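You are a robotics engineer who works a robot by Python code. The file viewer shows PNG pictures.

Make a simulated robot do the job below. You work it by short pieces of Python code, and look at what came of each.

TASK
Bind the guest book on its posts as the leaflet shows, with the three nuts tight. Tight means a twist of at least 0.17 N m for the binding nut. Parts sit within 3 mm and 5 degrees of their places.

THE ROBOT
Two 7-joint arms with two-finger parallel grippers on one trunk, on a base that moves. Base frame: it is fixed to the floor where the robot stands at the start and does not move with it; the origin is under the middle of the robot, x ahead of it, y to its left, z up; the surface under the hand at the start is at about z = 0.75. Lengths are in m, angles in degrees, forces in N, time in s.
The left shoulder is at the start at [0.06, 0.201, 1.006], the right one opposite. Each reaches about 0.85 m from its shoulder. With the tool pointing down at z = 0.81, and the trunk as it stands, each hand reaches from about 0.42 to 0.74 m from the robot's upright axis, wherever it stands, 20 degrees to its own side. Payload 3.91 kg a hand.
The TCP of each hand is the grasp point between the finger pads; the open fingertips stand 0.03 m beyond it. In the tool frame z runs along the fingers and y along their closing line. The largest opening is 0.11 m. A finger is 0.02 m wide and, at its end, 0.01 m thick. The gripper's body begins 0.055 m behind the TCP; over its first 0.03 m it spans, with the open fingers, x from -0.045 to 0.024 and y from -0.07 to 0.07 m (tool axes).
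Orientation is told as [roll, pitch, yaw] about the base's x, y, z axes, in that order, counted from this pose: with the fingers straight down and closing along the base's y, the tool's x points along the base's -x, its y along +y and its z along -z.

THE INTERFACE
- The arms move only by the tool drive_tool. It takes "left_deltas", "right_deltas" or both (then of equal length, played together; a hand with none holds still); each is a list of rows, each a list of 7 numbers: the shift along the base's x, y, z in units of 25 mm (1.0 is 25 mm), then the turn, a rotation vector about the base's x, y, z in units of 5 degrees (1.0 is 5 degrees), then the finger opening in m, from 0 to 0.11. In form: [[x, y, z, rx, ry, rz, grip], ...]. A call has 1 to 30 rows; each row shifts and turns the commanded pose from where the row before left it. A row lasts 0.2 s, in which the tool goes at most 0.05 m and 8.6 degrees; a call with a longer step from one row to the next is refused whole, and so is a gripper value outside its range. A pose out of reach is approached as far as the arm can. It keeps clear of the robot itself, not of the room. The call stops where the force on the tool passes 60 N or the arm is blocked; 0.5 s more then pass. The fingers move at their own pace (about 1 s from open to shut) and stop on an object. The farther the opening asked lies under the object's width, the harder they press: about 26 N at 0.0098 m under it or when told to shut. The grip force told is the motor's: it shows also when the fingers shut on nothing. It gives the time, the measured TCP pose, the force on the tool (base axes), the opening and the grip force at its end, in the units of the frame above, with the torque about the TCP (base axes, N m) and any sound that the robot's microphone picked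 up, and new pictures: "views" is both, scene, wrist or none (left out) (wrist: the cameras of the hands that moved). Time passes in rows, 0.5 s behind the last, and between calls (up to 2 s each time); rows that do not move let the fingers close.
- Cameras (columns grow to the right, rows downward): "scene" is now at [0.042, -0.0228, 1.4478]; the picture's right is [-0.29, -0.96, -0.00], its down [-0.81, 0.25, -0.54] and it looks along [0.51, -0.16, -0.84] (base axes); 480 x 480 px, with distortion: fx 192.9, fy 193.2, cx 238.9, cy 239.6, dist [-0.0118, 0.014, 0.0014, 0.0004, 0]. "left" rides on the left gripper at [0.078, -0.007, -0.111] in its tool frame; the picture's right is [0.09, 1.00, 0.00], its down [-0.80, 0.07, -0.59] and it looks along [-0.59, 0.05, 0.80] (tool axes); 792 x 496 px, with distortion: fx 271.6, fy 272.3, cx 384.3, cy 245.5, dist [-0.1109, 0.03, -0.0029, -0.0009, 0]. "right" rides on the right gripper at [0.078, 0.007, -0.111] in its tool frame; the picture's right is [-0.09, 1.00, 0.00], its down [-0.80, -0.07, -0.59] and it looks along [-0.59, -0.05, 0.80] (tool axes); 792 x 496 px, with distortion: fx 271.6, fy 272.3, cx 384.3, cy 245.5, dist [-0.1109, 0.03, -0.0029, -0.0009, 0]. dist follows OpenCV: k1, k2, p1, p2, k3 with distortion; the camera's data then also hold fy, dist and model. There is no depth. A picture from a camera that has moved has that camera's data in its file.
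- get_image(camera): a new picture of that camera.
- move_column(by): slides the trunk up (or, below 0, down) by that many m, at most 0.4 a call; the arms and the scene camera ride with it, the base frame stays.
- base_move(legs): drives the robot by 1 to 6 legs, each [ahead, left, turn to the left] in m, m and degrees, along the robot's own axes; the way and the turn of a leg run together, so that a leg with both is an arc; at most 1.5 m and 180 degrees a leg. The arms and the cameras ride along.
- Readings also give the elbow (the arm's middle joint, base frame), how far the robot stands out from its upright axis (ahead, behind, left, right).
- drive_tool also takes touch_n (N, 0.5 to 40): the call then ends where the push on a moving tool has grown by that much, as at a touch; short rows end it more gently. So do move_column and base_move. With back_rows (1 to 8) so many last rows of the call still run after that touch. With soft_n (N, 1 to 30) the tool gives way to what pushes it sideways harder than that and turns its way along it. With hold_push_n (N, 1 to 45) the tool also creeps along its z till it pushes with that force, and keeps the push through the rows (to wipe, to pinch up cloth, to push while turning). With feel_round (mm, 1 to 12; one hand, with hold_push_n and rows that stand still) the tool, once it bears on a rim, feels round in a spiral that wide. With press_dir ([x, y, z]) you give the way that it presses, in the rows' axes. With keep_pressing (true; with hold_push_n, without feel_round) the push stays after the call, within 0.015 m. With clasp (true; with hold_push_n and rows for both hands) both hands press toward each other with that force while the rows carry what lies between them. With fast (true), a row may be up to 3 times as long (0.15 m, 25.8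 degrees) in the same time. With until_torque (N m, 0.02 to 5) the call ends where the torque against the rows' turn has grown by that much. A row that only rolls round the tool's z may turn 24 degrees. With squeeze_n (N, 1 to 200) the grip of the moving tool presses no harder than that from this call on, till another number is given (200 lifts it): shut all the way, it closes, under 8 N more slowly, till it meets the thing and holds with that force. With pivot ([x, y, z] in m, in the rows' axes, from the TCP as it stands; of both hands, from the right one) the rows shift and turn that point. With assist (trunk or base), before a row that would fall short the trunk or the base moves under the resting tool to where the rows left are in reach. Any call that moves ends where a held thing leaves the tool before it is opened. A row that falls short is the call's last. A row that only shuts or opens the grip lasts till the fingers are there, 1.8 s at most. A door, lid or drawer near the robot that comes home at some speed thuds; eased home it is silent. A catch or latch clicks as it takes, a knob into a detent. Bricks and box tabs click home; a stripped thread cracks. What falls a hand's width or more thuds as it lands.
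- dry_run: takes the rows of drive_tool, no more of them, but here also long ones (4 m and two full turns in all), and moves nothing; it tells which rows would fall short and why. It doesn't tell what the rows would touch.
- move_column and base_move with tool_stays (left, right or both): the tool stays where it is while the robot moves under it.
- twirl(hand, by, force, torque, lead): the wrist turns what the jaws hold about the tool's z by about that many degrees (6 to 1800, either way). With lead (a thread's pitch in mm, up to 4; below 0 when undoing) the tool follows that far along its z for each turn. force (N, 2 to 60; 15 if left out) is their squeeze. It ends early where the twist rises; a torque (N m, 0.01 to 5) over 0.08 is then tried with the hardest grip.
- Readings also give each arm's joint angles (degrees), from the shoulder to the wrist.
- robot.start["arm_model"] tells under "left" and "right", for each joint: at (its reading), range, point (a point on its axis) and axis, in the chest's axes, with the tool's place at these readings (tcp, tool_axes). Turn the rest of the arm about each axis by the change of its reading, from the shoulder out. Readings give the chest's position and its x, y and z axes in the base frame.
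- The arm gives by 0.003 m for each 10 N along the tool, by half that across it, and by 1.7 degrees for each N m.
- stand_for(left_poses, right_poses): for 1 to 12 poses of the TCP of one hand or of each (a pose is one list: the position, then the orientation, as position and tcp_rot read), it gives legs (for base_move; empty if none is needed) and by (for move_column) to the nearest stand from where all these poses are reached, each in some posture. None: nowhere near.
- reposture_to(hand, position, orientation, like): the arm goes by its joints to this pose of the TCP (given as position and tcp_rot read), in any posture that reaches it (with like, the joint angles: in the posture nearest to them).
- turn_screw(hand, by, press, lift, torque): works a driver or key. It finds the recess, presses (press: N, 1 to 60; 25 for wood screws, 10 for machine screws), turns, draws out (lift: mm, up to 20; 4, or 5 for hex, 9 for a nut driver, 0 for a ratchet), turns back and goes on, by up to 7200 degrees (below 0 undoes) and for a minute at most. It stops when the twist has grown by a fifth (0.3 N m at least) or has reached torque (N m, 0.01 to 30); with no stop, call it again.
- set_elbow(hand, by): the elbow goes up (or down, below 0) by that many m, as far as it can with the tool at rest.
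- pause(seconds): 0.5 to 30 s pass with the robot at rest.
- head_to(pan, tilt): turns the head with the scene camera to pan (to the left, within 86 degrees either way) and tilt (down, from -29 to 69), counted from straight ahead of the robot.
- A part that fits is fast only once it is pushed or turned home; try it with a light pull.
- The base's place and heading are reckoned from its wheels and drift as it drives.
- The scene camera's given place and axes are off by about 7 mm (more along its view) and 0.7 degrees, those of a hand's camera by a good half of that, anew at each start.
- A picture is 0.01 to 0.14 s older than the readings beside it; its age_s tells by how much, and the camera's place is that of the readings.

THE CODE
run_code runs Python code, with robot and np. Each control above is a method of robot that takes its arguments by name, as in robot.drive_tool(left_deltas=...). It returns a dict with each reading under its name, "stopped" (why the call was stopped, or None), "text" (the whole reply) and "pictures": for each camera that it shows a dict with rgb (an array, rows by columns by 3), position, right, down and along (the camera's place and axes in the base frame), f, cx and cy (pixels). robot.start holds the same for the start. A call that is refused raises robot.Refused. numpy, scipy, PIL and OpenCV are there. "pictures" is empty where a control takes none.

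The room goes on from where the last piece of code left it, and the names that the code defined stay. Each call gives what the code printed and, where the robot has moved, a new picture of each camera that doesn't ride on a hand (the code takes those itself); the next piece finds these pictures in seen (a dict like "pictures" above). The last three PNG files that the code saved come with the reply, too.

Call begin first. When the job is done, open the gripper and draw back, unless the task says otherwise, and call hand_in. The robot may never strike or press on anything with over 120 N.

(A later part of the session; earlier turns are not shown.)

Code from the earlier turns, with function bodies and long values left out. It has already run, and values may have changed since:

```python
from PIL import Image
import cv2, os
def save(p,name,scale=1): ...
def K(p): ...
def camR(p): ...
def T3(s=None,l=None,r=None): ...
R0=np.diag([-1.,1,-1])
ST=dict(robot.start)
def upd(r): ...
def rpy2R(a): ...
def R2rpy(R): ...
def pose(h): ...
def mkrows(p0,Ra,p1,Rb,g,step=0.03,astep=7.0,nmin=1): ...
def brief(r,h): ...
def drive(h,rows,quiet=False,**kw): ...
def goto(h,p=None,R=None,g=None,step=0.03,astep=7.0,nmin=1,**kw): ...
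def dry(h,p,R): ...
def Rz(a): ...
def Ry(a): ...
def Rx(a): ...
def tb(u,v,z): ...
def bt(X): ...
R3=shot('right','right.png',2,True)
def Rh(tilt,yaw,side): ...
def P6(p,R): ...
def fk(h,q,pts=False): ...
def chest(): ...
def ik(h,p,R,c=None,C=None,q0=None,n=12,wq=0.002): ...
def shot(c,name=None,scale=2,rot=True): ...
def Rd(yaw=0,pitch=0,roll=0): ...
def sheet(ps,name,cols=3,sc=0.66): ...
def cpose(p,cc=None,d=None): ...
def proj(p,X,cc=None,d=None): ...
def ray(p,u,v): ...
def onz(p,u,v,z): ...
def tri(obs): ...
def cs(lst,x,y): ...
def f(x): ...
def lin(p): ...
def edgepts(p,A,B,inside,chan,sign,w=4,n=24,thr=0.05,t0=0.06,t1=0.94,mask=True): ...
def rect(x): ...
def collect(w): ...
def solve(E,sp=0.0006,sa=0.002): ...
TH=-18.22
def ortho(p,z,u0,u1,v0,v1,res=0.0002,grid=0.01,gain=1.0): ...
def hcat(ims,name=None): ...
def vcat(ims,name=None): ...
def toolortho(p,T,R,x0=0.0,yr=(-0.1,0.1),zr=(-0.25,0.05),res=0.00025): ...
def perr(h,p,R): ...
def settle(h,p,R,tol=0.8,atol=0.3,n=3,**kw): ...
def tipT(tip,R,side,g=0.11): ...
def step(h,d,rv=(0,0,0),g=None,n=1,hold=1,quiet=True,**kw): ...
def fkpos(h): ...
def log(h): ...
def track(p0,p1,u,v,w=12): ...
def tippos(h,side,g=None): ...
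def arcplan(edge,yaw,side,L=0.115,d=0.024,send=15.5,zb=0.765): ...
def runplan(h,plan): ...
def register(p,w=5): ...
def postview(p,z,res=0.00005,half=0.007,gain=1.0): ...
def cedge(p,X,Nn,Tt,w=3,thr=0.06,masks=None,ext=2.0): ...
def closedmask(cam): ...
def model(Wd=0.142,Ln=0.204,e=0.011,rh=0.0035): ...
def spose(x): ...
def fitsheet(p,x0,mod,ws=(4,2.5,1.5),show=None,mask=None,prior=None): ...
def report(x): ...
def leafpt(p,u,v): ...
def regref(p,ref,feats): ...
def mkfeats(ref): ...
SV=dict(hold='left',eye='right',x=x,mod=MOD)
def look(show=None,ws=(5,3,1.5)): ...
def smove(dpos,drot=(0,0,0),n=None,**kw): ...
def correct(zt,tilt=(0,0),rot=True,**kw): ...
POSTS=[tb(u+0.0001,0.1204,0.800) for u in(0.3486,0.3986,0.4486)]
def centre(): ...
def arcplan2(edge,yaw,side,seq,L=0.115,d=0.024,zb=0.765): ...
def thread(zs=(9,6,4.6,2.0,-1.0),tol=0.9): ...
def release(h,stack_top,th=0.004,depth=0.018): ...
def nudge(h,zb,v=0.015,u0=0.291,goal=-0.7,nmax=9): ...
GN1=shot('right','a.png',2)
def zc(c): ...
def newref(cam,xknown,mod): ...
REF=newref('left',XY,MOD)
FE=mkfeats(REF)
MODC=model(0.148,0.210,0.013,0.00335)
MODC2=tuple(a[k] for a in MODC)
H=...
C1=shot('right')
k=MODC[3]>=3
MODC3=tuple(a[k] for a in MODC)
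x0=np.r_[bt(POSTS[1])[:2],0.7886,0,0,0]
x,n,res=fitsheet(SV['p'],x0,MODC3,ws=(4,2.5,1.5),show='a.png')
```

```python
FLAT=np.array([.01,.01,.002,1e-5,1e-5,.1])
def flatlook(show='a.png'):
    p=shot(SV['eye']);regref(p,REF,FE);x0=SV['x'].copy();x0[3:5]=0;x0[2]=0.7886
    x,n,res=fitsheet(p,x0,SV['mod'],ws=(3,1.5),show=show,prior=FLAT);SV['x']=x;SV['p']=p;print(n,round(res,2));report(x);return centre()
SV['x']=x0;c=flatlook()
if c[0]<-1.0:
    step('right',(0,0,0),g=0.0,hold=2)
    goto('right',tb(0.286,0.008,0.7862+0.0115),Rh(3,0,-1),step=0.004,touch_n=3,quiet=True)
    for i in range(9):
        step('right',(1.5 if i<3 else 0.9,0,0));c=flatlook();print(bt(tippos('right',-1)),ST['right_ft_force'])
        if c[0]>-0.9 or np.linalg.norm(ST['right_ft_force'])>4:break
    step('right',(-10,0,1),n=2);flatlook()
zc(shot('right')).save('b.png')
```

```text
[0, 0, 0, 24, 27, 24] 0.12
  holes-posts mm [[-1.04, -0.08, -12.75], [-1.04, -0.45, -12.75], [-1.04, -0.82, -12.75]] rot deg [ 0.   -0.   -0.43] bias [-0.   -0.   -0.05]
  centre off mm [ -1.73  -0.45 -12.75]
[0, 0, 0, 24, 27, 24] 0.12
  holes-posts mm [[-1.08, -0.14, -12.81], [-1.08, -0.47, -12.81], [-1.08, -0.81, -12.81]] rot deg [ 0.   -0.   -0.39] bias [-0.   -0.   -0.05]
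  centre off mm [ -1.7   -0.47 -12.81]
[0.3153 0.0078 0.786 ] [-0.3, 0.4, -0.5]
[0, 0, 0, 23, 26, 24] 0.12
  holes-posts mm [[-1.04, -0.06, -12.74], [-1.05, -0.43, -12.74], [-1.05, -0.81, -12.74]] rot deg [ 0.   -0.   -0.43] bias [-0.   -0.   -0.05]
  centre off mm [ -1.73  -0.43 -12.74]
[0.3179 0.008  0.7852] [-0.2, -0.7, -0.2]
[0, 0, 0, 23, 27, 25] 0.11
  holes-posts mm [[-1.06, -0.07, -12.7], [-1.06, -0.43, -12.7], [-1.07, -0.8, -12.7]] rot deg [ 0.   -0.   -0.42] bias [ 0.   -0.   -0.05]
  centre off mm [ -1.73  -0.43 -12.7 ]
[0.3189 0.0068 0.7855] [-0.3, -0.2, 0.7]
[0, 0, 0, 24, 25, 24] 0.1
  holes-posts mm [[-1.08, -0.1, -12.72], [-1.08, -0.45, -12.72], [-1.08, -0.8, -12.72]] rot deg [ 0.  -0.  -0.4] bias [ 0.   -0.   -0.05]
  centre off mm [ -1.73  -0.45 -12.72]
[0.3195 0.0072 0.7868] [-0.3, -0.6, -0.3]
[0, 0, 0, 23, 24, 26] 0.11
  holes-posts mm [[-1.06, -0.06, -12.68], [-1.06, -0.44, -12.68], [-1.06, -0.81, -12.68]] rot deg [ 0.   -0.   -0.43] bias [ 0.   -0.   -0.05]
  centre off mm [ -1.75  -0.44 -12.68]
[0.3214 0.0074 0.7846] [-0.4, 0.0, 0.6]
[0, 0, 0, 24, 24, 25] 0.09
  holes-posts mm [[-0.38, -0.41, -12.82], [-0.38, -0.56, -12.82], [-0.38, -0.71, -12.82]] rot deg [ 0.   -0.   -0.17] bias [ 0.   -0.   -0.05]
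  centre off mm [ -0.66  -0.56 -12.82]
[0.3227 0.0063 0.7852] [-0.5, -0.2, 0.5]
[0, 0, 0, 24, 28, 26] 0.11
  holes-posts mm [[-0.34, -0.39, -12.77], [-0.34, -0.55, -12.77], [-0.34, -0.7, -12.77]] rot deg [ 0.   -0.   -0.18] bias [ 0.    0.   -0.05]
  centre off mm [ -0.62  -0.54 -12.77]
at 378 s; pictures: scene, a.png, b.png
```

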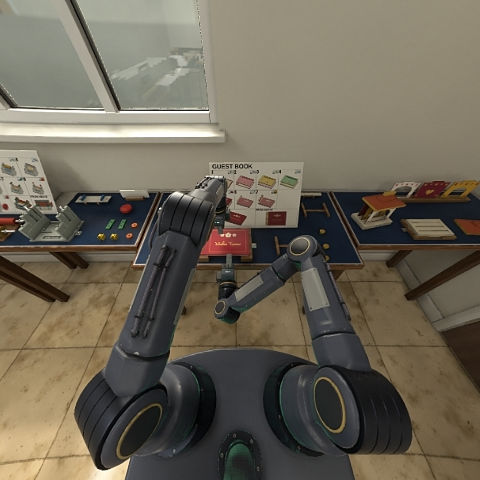

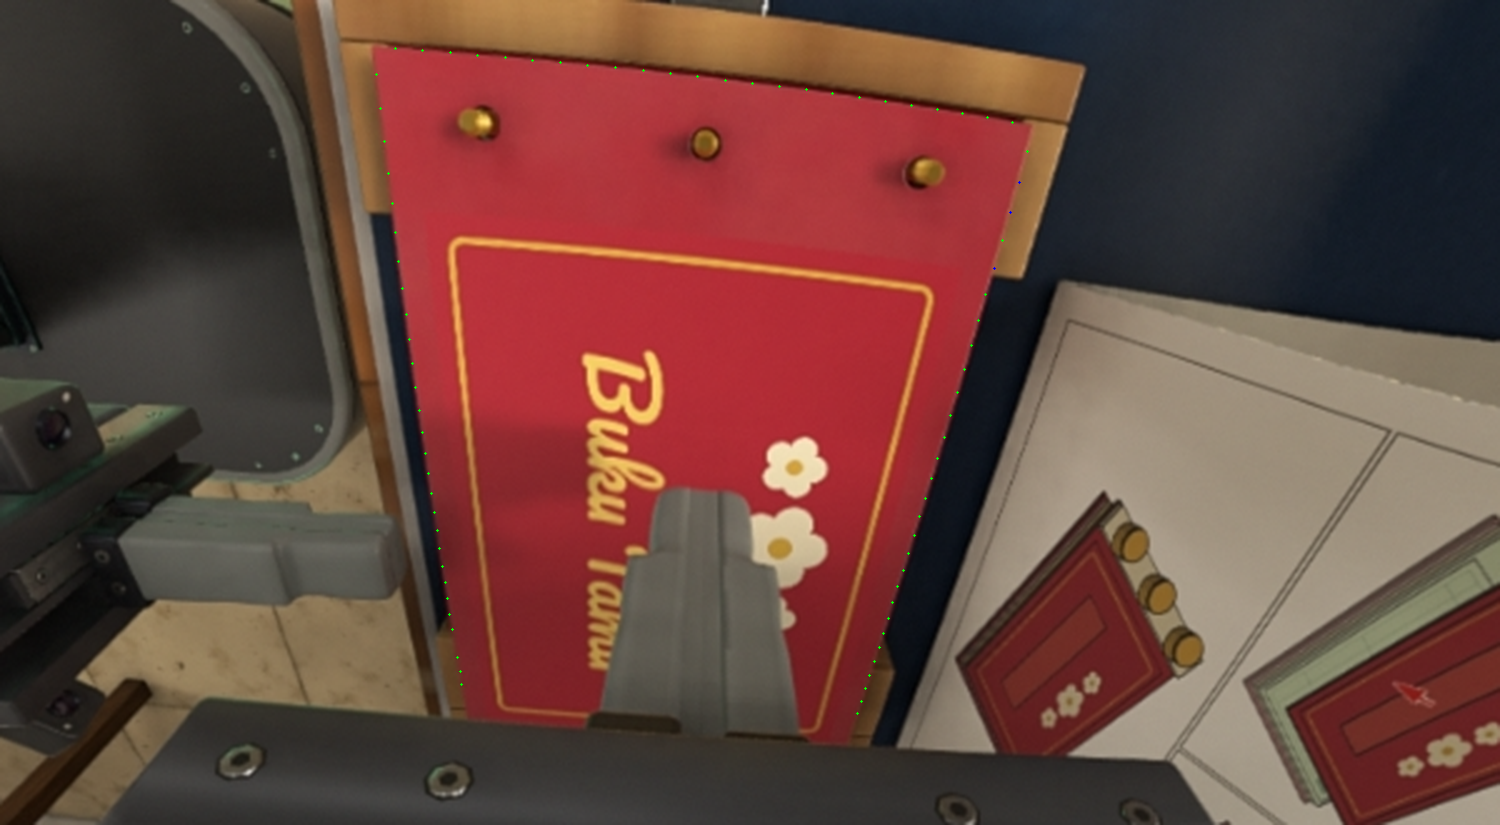

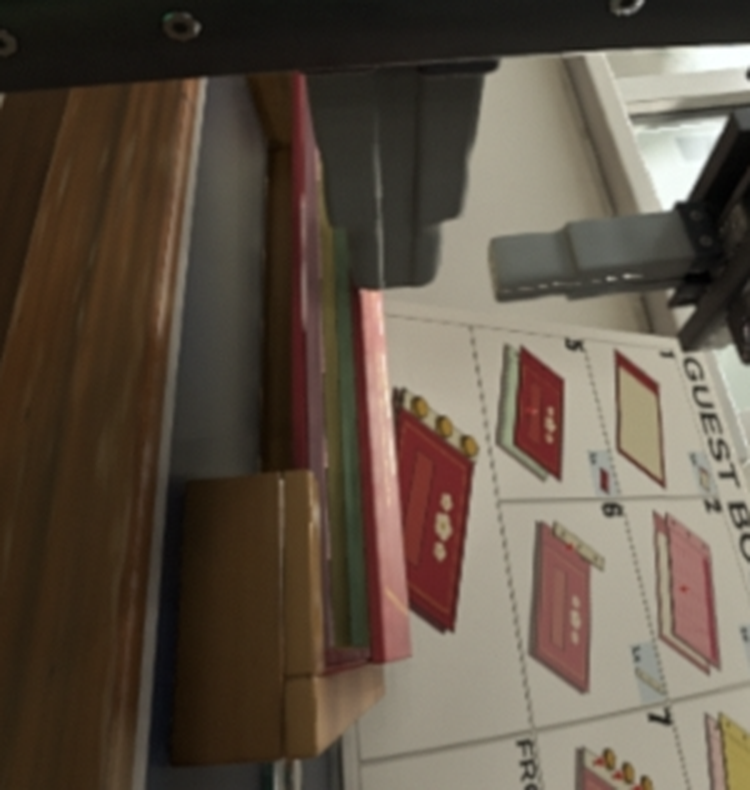

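```python
XC=SV['x'].copy()
goto('right',tb(0.28,-0.06,0.84),Rh(10,0,-1),step=0.01,quiet=True)
goto('right',tb(0.28,-0.30,0.93),Rd(90,-5),step=0.02,quiet=True)
goto('left',tb(0.38,0.10,0.95),Rd(-80),step=0.02,quiet=True)
goto('left',tb(0.16,0.30,1.0),Rd(0),quiet=True)
goto('right',tb(0.18,-0.33,1.0),Rd(60),quiet=True)
s=shot('scene','a.png',3)
for uv in[(960,481),(1050,476),(560,503)]: print(bt(onz(GN1,791-uv[0]/2,495-uv[1]/2,0.75)))
hcat([ortho(GN1,0.75,0.72,0.88,-0.60,-0.40,res=0.0003,gain=1.5),ortho(R3,0.75,0.72,0.88,-0.60,-0.40,res=0.0003,gain=1.5)],'b.png')
print(ST['stands out'],ST['robot x, y, heading'],ST['right_joint angles'],ST['left_joint angles'])
Rs=Rz(TH)@Ry(-6)@Rz(90)@R0
print(robot.stand_for(right_poses=[P6(tb(0.757,-0.434,0.792),Rs),P6(tb(0.75,-0.434,0.85),Rs)])['text'])
for bu,bv,hd,cz in[(0.05,-0.15,0,1.0),(0.05,-0.2,0,1.0),(0.03,-0.15,15,1.0),(0.05,-0.15,10,1.0),(0.08,-0.2,0,1.0)]:
    rs=ik('right',tb(0.757,-0.434,0.792),Rs,tb(bu,bv,cz),Rz(TH+hd),n=4)
    print(bu,bv,hd,[(round(m),q.round(0),bt(e)) for m,q,e in rs[:1]])
```

```text
[ 0.8005 -0.6029  0.75  ]
[ 0.7994 -0.6846  0.75  ]
[ 0.8085 -0.2584  0.75  ]
[0.459, 0.287, 0.393, 0.387] [-0.2145, 0.036, -18.5] [-56.8, 21.8, -76.0, 103.8, 2.2, 64.6, -78.0] [-59.4, 27.2, -91.8, 105.4, 10.7, 65.6, -33.1]
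legs: [[0.45, 0.0, 0.0]]
by: 0.1
0.05 -0.15 0 [(25, array([ 18.,  81.,  57.,  27., 103., -80.,  96.]), array([ 0.4259, -0.4666,  1.017 ]))]
0.05 -0.2 0 [(28, array([ 15.,  81.,  54.,  30., 105., -79., 102.]), array([ 0.4315, -0.499 ,  1.0224]))]
0.03 -0.15 15 [(40, array([ 27.,  62.,   8.,  42., -27.,  64., -90.]), array([ 0.4431, -0.4328,  1.1043]))]
0.05 -0.15 10 [(43, array([ 21.,  63.,   7.,  45., -27.,  62., -89.]), array([ 0.4454, -0.4402,  1.1103]))]
0.08 -0.2 0 [(44, array([  6.,  67.,   8.,  46., -31.,  62., -81.]), array([ 0.4489, -0.4767,  1.1114]))]
at 392 s; pictures: scene, a.png, b.png
```

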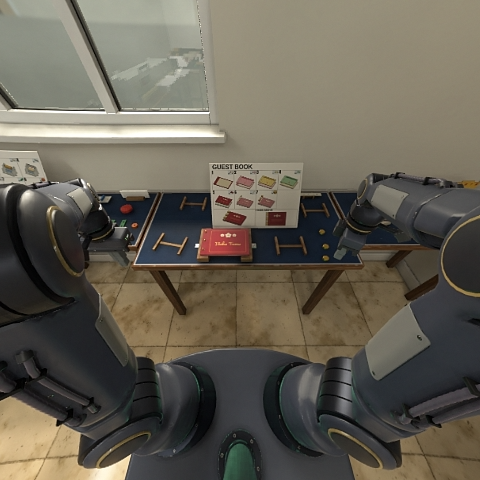

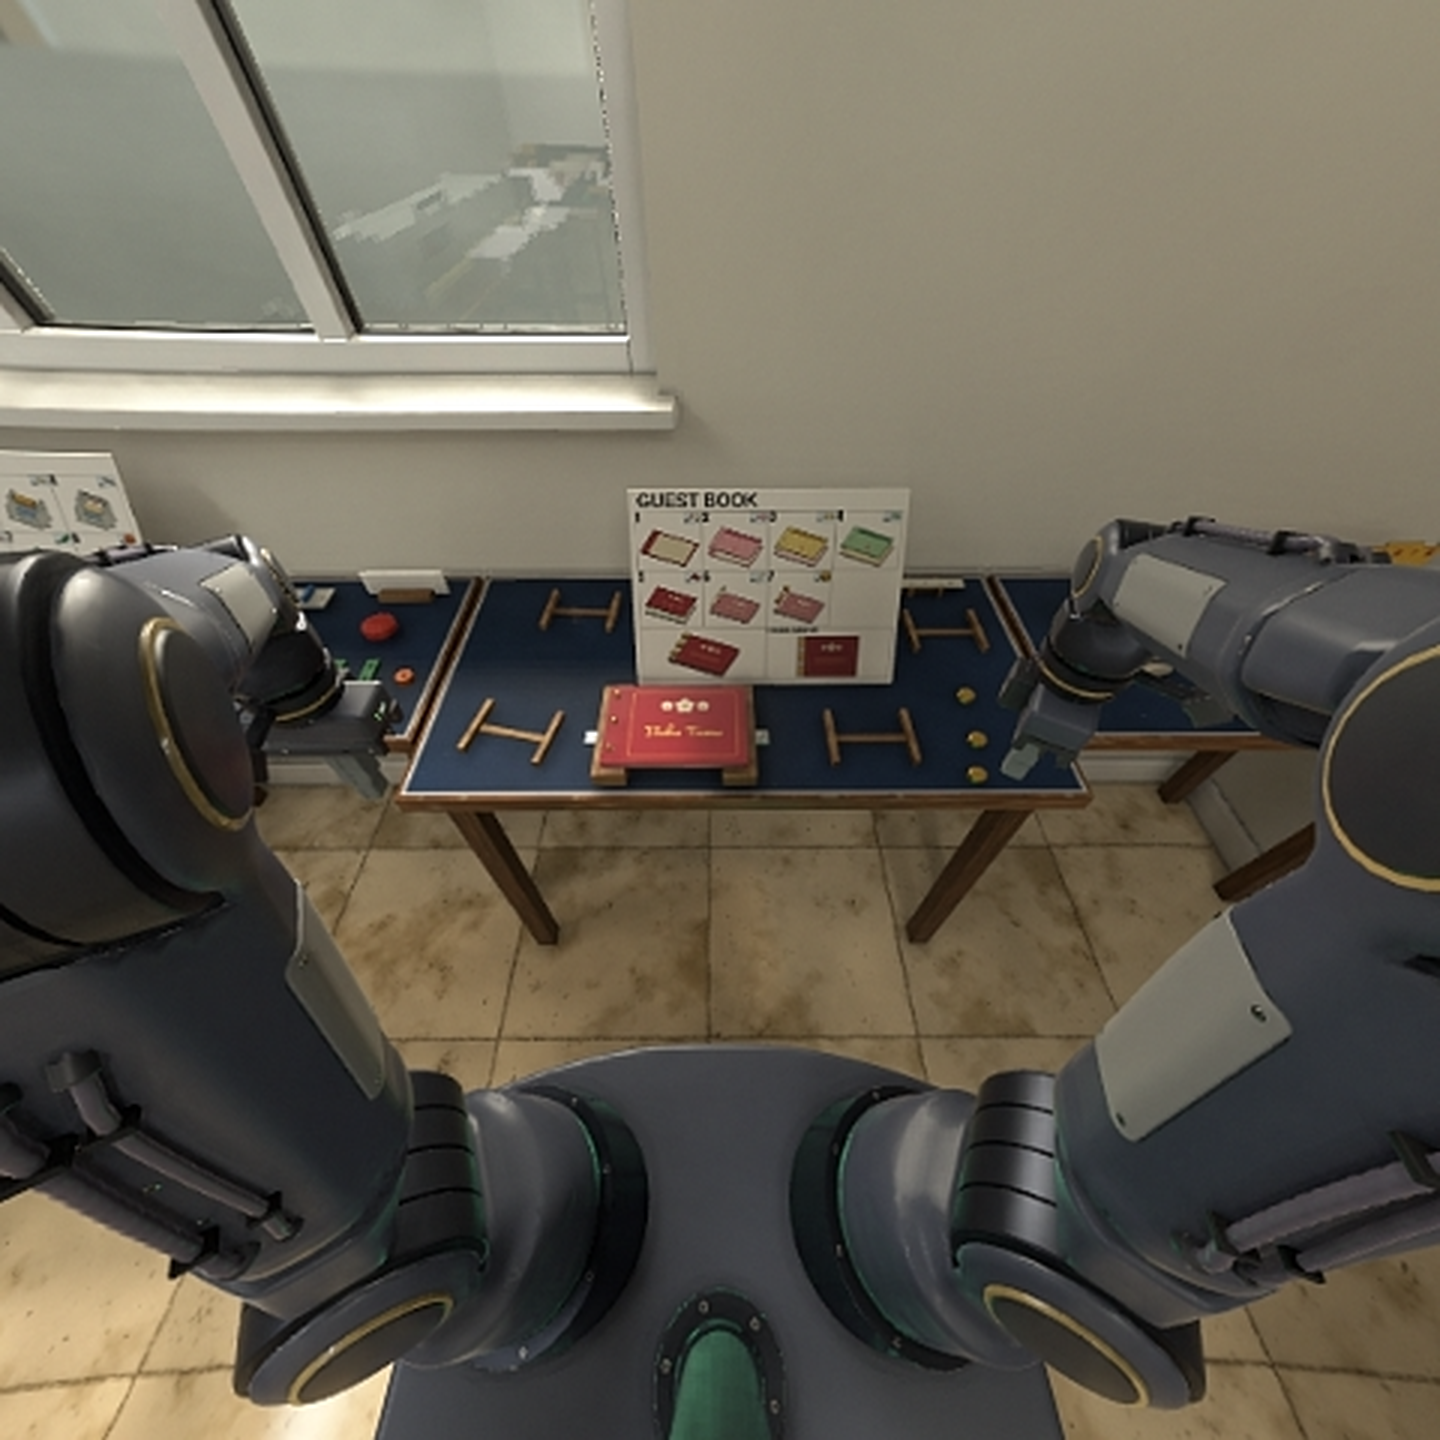

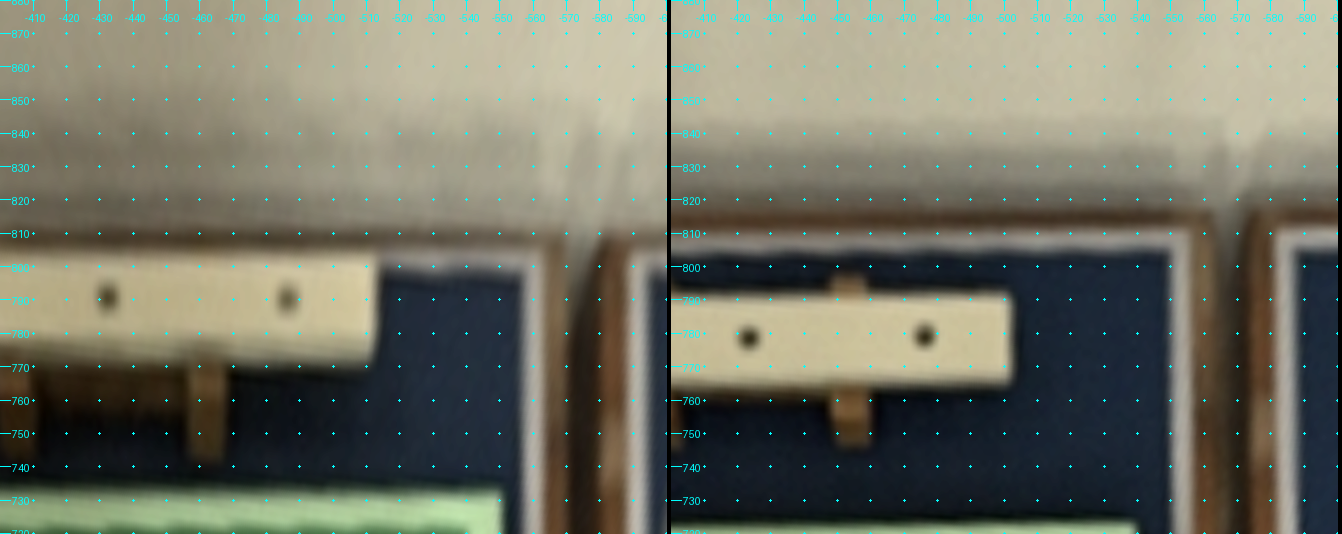

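```python
print('legs',bt(onz(s,548/3,940/3,0)),bt(onz(s,918/3,940/3,0)))
print('trunk front',bt(onz(s,720/3,1047/3,0.85)),bt(onz(s,500/3,1087/3,0.85)))
def baseto(u,v,hd):
    x,y,h=ST['robot x, y, heading'];t=tb(u,v,0);d=Rz(-h)@(t-[x,y,0])
    legs=[[float(d[0]),float(d[1]),0]]
    if abs(TH+hd-h)>1: legs=[[0,0,float(TH+hd-h)]];d=Rz(-(TH+hd))@(t-[x,y,0]);legs.append([float(d[0]),float(d[1]),0])
    r=upd(robot.base_move(legs=legs));print(legs,r['stopped'],ST['robot x, y, heading'],bt([*ST['robot x, y, heading'][:2],0]),bt(pose('left')[0]),bt(pose('right')[0]));return r
r=baseto(0.045,-0.13,10)
s=shot('scene','a.png',2)
```

```text
legs [0.3452 0.3871 0.    ] [ 0.34   -0.5378  0.    ]
trunk front [-0.0486 -0.0356  0.85  ] [-0.0791  0.1633  0.85  ]
[[0, 0, 10.280000000000001], [0.2391854742916598, -0.14080131216197775, 0]] None [-0.0001, -0.1364, -8.7] [ 0.0426 -0.1296  0.    ] [0.3543 0.2632 1.0015] [ 0.4838 -0.3562  1.0026]
at 395 s; pictures: scene, a.png
```

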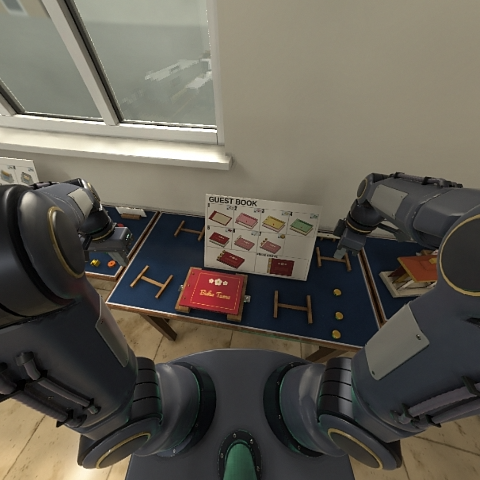

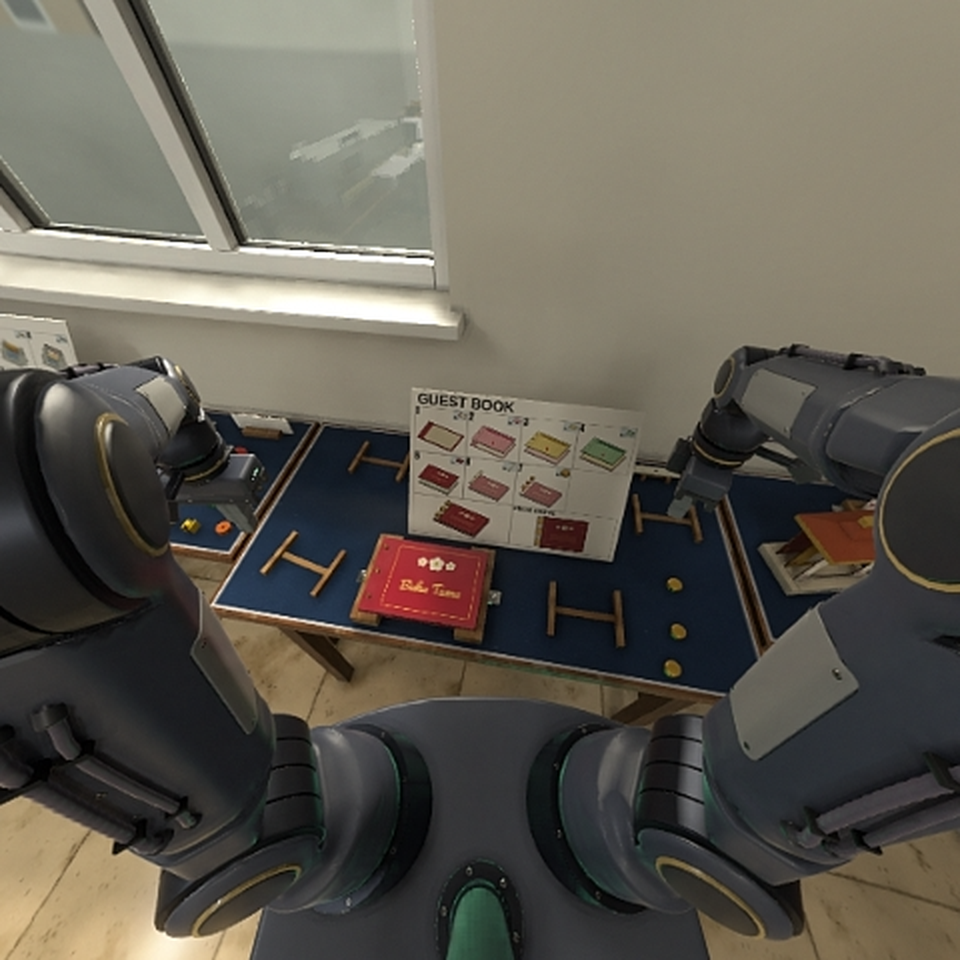

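```python
Rs=Rz(TH)@Ry(-6)@Rz(90)@R0
p=tb(0.50,-0.44,0.96)
r=upd(robot.reposture_to(hand='right',position=[float(x) for x in p],orientation=[float(x) for x in R2rpy(Rs)],like=[25,10,8,105,-22,62,-88]))
brief(r,'right');print(ST['right_joint angles'],bt(ST['right_elbow']))
goto('right',tb(0.68,-0.445,0.89),Rs,g=0.045,step=0.02)
print(ST['right_joint angles'],bt(ST['right_elbow']))
upd(robot.pause(seconds=0.5))
S1=shot('right','a.png',2,rot=False)
ortho(S1,0.769,0.70,0.85,-0.56,-0.32,res=0.0002,gain=1.3).save('b.png')
```

```text
right t 397.8 p [0.3375, -0.574, 0.96] rot [-5.8, -0.1, 72.0] F [0.4, -1.0, 0.7] T [0.0, 0.0, -0.04] gap 0.0 gf 18.7 stopped: None
[24.2, 9.2, 5.2, 105.0, -22.7, 55.1, -89.4] [ 0.2052 -0.4407  1.3171]
right t 400.3 p [0.5074, -0.6354, 0.8884] rot [-6.3, 0.0, 71.5] F [0.5, -0.7, -0.5] T [0.01, -0.01, -0.01] gap 0.0448 gf 0.1 stopped: None
   >> right joints allow a turn about the tool's z of: [300.0, -90.0]
[21.5, 42.4, 4.7, 66.2, -24.4, 60.5, -89.5] [ 0.3699 -0.4423  1.2141]
at 401 s; pictures: scene, a.png, b.png
```

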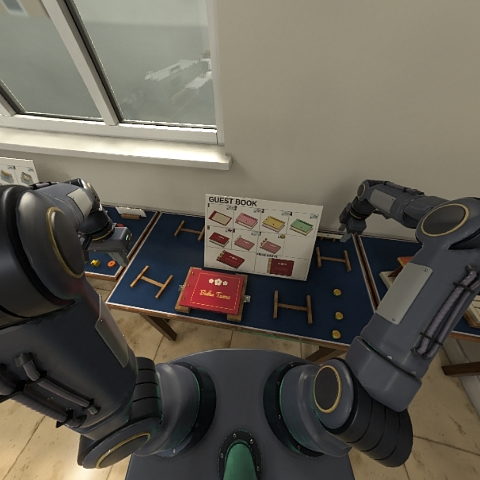

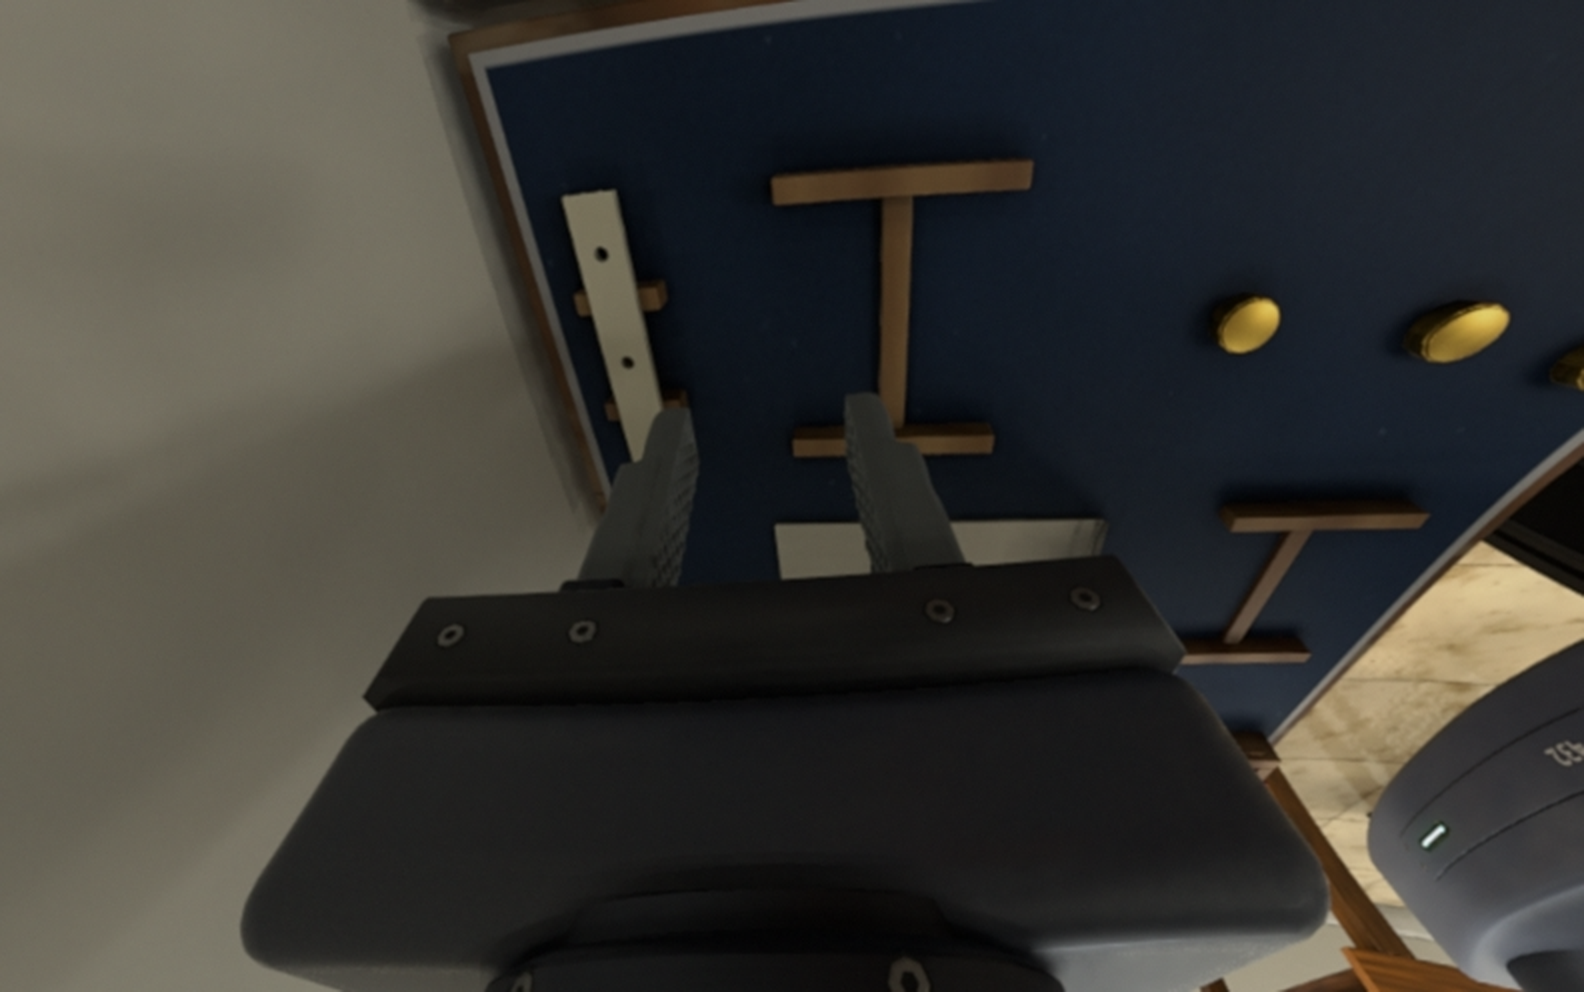

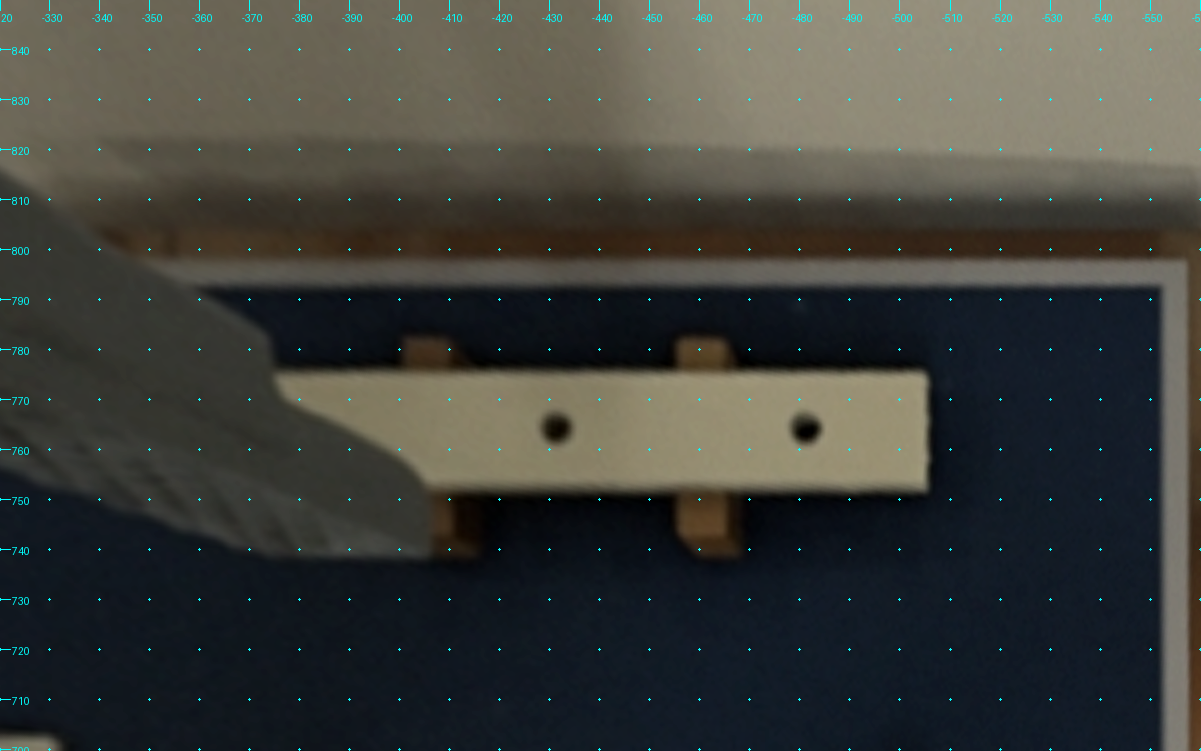

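```python
sc=tb(0.7642,-0.4314,0.7665)
Tg=sc-Rs@np.array([0,0,0.0265])
dry('right',Tg,Rs)
goto('right',Tg-Rs@np.array([0,0,0.05])+tb(-0.01,0,0),Rs,g=0.040,step=0.012)
goto('right',Tg-Rs@np.array([0,0,0.015]),Rs,step=0.005,touch_n=3)
upd(robot.pause(seconds=0.5))
S2=shot('right','a.png',2,rot=False)
ortho(S2,0.768,0.72,0.82,-0.53,-0.35,res=0.00015,gain=1.3).save('b.png')
X,e=tri([(S1,*proj(S1,tb(0.7642,-0.4812,0.769))[0]),(GN1,791-827/2,495-496/2)]);print(bt(X))
print(bt(pose('right')[0]),bt(Tg),ST['right_joint angles'])
```

```text
every row is in reach
right t 402.6 p [0.5733, -0.6408, 0.846] rot [-5.8, -0.1, 71.8] F [-0.4, -0.1, -0.4] T [0.0, 0.0, 0.03] gap 0.0399 gf 0.0 stopped: None
   >> right joints allow a turn about the tool's z of: [280.0, -90.0]
right t 405.0 p [0.5852, -0.6493, 0.8081] rot [-5.8, -0.1, 71.8] F [-0.3, -0.3, -0.9] T [-0.02, -0.03, -0.01] gap 0.0399 gf 0.1 stopped: None
   >> right joints allow a turn about the tool's z of: [280.0, -80.0]
[ 0.7646 -0.4826  0.7665]
[ 0.759  -0.4337  0.8084] [ 0.7614 -0.4314  0.7929] [20.7, 64.4, 4.8, 38.7, -24.3, 65.7, -92.8]
at 405 s; pictures: scene, a.png, b.png
```

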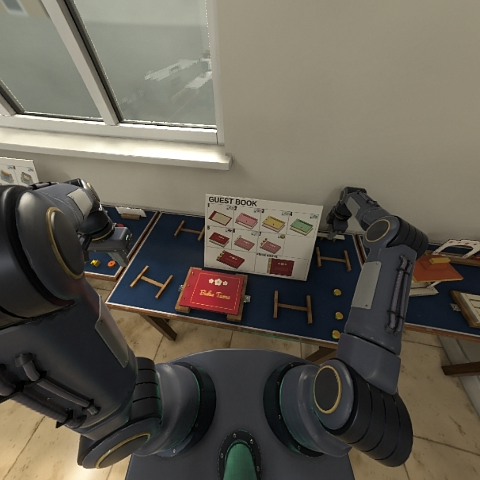

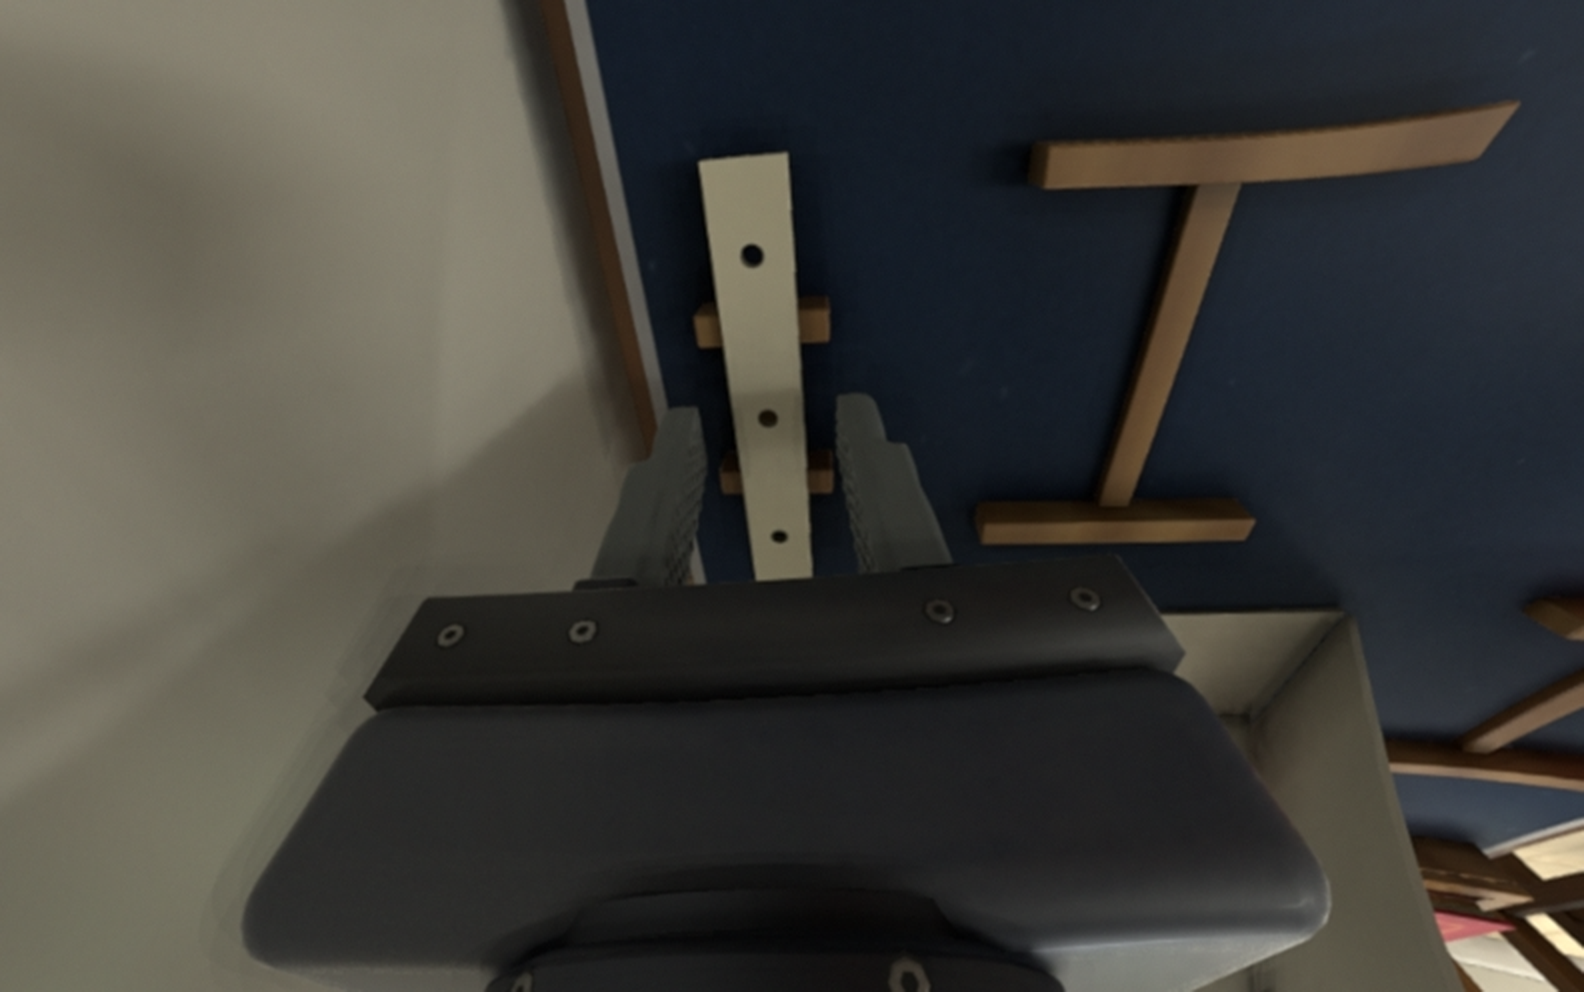

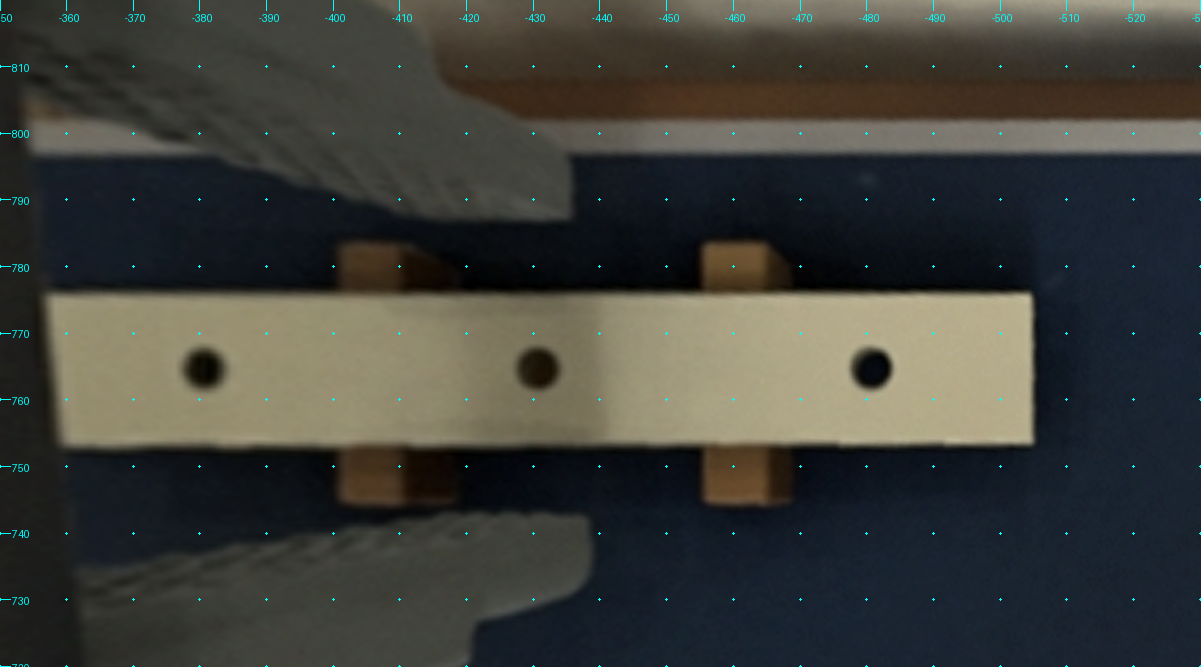

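```python
sc=tb(0.7646,-0.4310,0.7665);Tg=sc-Rs@np.array([0,0,0.0252])
goto('right',Tg,Rs,step=0.003,touch_n=3)
print(perr('right',Tg,Rs))
step('right',(0,0,0),g=0.029,hold=2)
step('right',(0,0,0),g=0.0,hold=6,squeeze_n=15,quiet=False)
S3=shot('right')
step('right',(-2,0,12),n=4,quiet=False)
step('right',(-25,0,40),n=5,quiet=False)
S4=shot('right')
hcat([Image.fromarray(c['rgb']).crop((280,0,500,300)).resize((660,900),Image.LANCZOS) for c in(S3,S4)],'a.png')
```

```text
right t 407.2 p [0.5899, -0.6479, 0.7912] rot [-6.2, 0.0, 71.9] F [-1.5, 0.0, 0.5] T [0.01, 0.02, 0.02] gap 0.0399 gf 0.1 stopped: None
   >> right joints allow a turn about the tool's z of: [280.0, -80.0]
(array([ 0.8961, -0.2679, -0.362 ]), array([-0.0623, -0.19  ,  0.12  ]))
right t 410.7 p [0.5899, -0.6475, 0.7909] rot [-5.9, 0.1, 71.9] F [0.2, -0.3, 0.6] T [-0.05, -0.01, 0.01] gap 0.022 gf 13.2 stopped: None
   >> right joints allow a turn about the tool's z of: [280.0, -80.0]
right t 411.8 p [0.5885, -0.6473, 0.8013] rot [-5.9, 0.1, 71.9] F [-0.5, -0.5, -0.1] T [0.04, -0.01, 0.03] gap 0.022 gf 13.6 stopped: None
   >> right joints allow a turn about the tool's z of: [280.0, -80.0]
right t 413.3 p [0.5645, -0.6386, 0.8415] rot [-5.9, 0.1, 71.9] F [0.3, -0.3, -1.3] T [0.0, 0.05, 0.01] gap 0.022 gf 13.5 stopped: None
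   >> right joints allow a turn about the tool's z of: [290.0, -90.0]
at 413 s; pictures: scene, a.png
```

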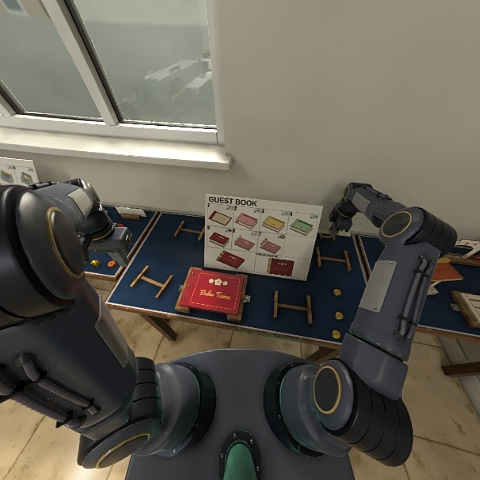

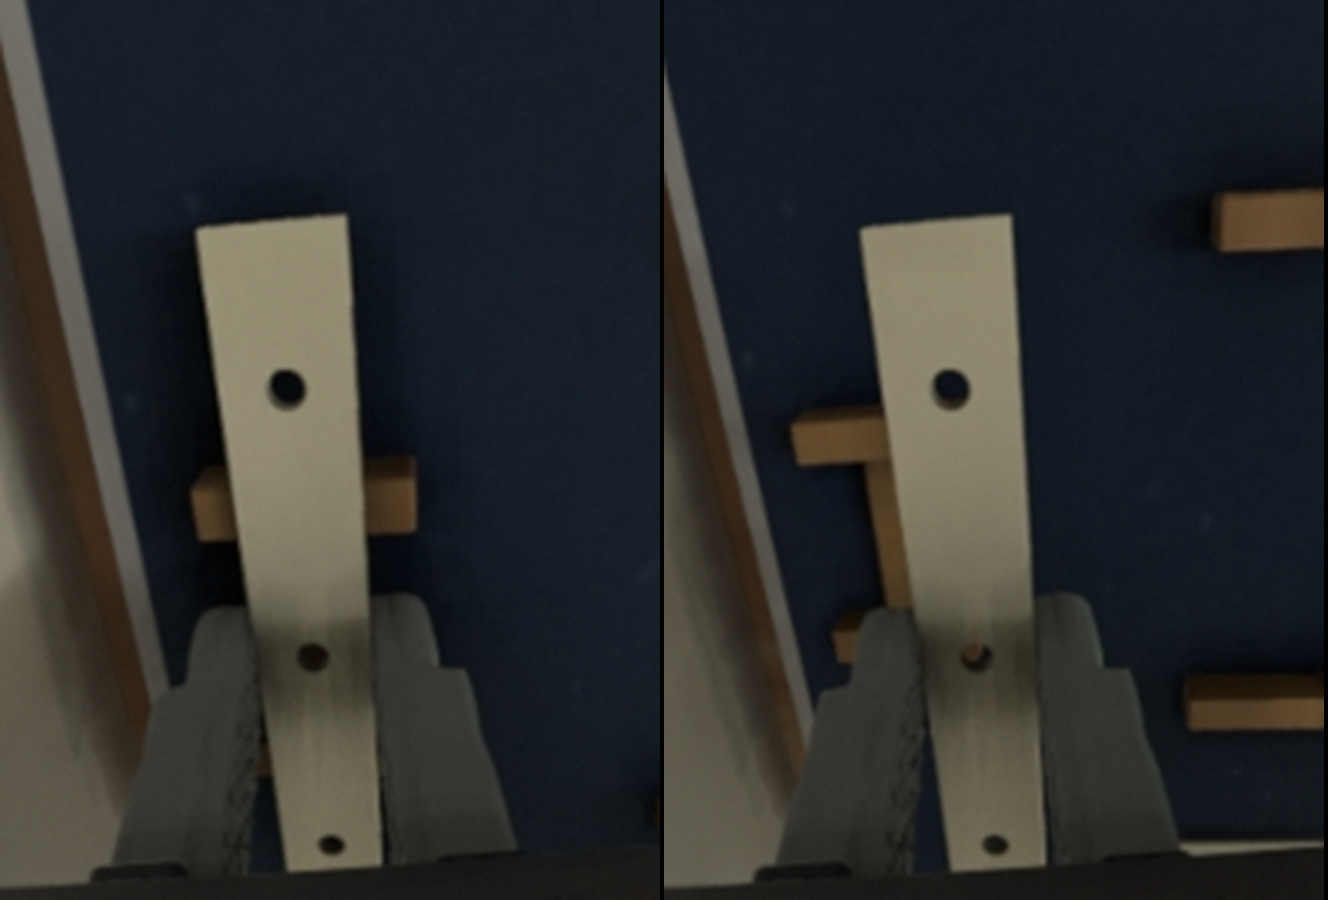

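```python
# templates of the cover and jig, in jig coordinates, from the last registered left picture
PC=SV['p'];ZC=0.7880
def patch(p,f,half,res=0.0002):
    n=int(round(half/res));g=np.arange(n,-n-1,-1)*res;U,V=np.meshgrid(g,g,indexing='ij')
    X=(np.stack([U.ravel(),V.ravel(),np.zeros(U.size)],1)+f+JO)@Rz(TH).T
    uv=proj(p,X).astype(np.float32).reshape(U.shape+(2,));o,R=cpose(p)
    Xc=(X[len(X)//2]-o)@R
    ok=Xc[2]>0.03 and np.hypot(*Xc[:2])/Xc[2]<1.6 and uv[...,0].min()>2 and uv[...,0].max()<789 and uv[...,1].min()>2 and uv[...,1].max()<330
    return cv2.remap(p['rgb'],uv[...,0],uv[...,1],cv2.INTER_CUBIC).astype(np.float32),ok,uv
JO=np.zeros(3)
im=ortho(PC,ZC,0.30,0.50,-0.09,0.16,res=0.0002);im.save('a.png')
goto('right',tb(0.47,-0.45,0.90),Rs,step=0.02)
goto('right',tb(0.42,-0.42,0.93),Rz(TH)@Rz(30)@Rx(-6)@Rz(-30)@Rz(30)@R0,step=0.02,quiet=True)
r=baseto(-0.08,-0.08,10)
```

```text
right t 416.6 p [0.3075, -0.575, 0.8999] rot [-6.2, 0.1, 71.8] F [-0.6, 0.1, -0.8] T [-0.01, -0.02, -0.02] gap 0.022 gf 13.6 stopped: None
   >> right joints allow a turn about the tool's z of: [340.0, -90.0]
[[-0.11256386137541484, 0.06919393396100161, 0]] None [-0.1019, -0.0473, -8.7] [-0.082  -0.0768  0.    ] [0.233  0.3128 1.0017] [ 0.2972 -0.3703  0.9296]
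at 420 s; pictures: scene, a.png
```

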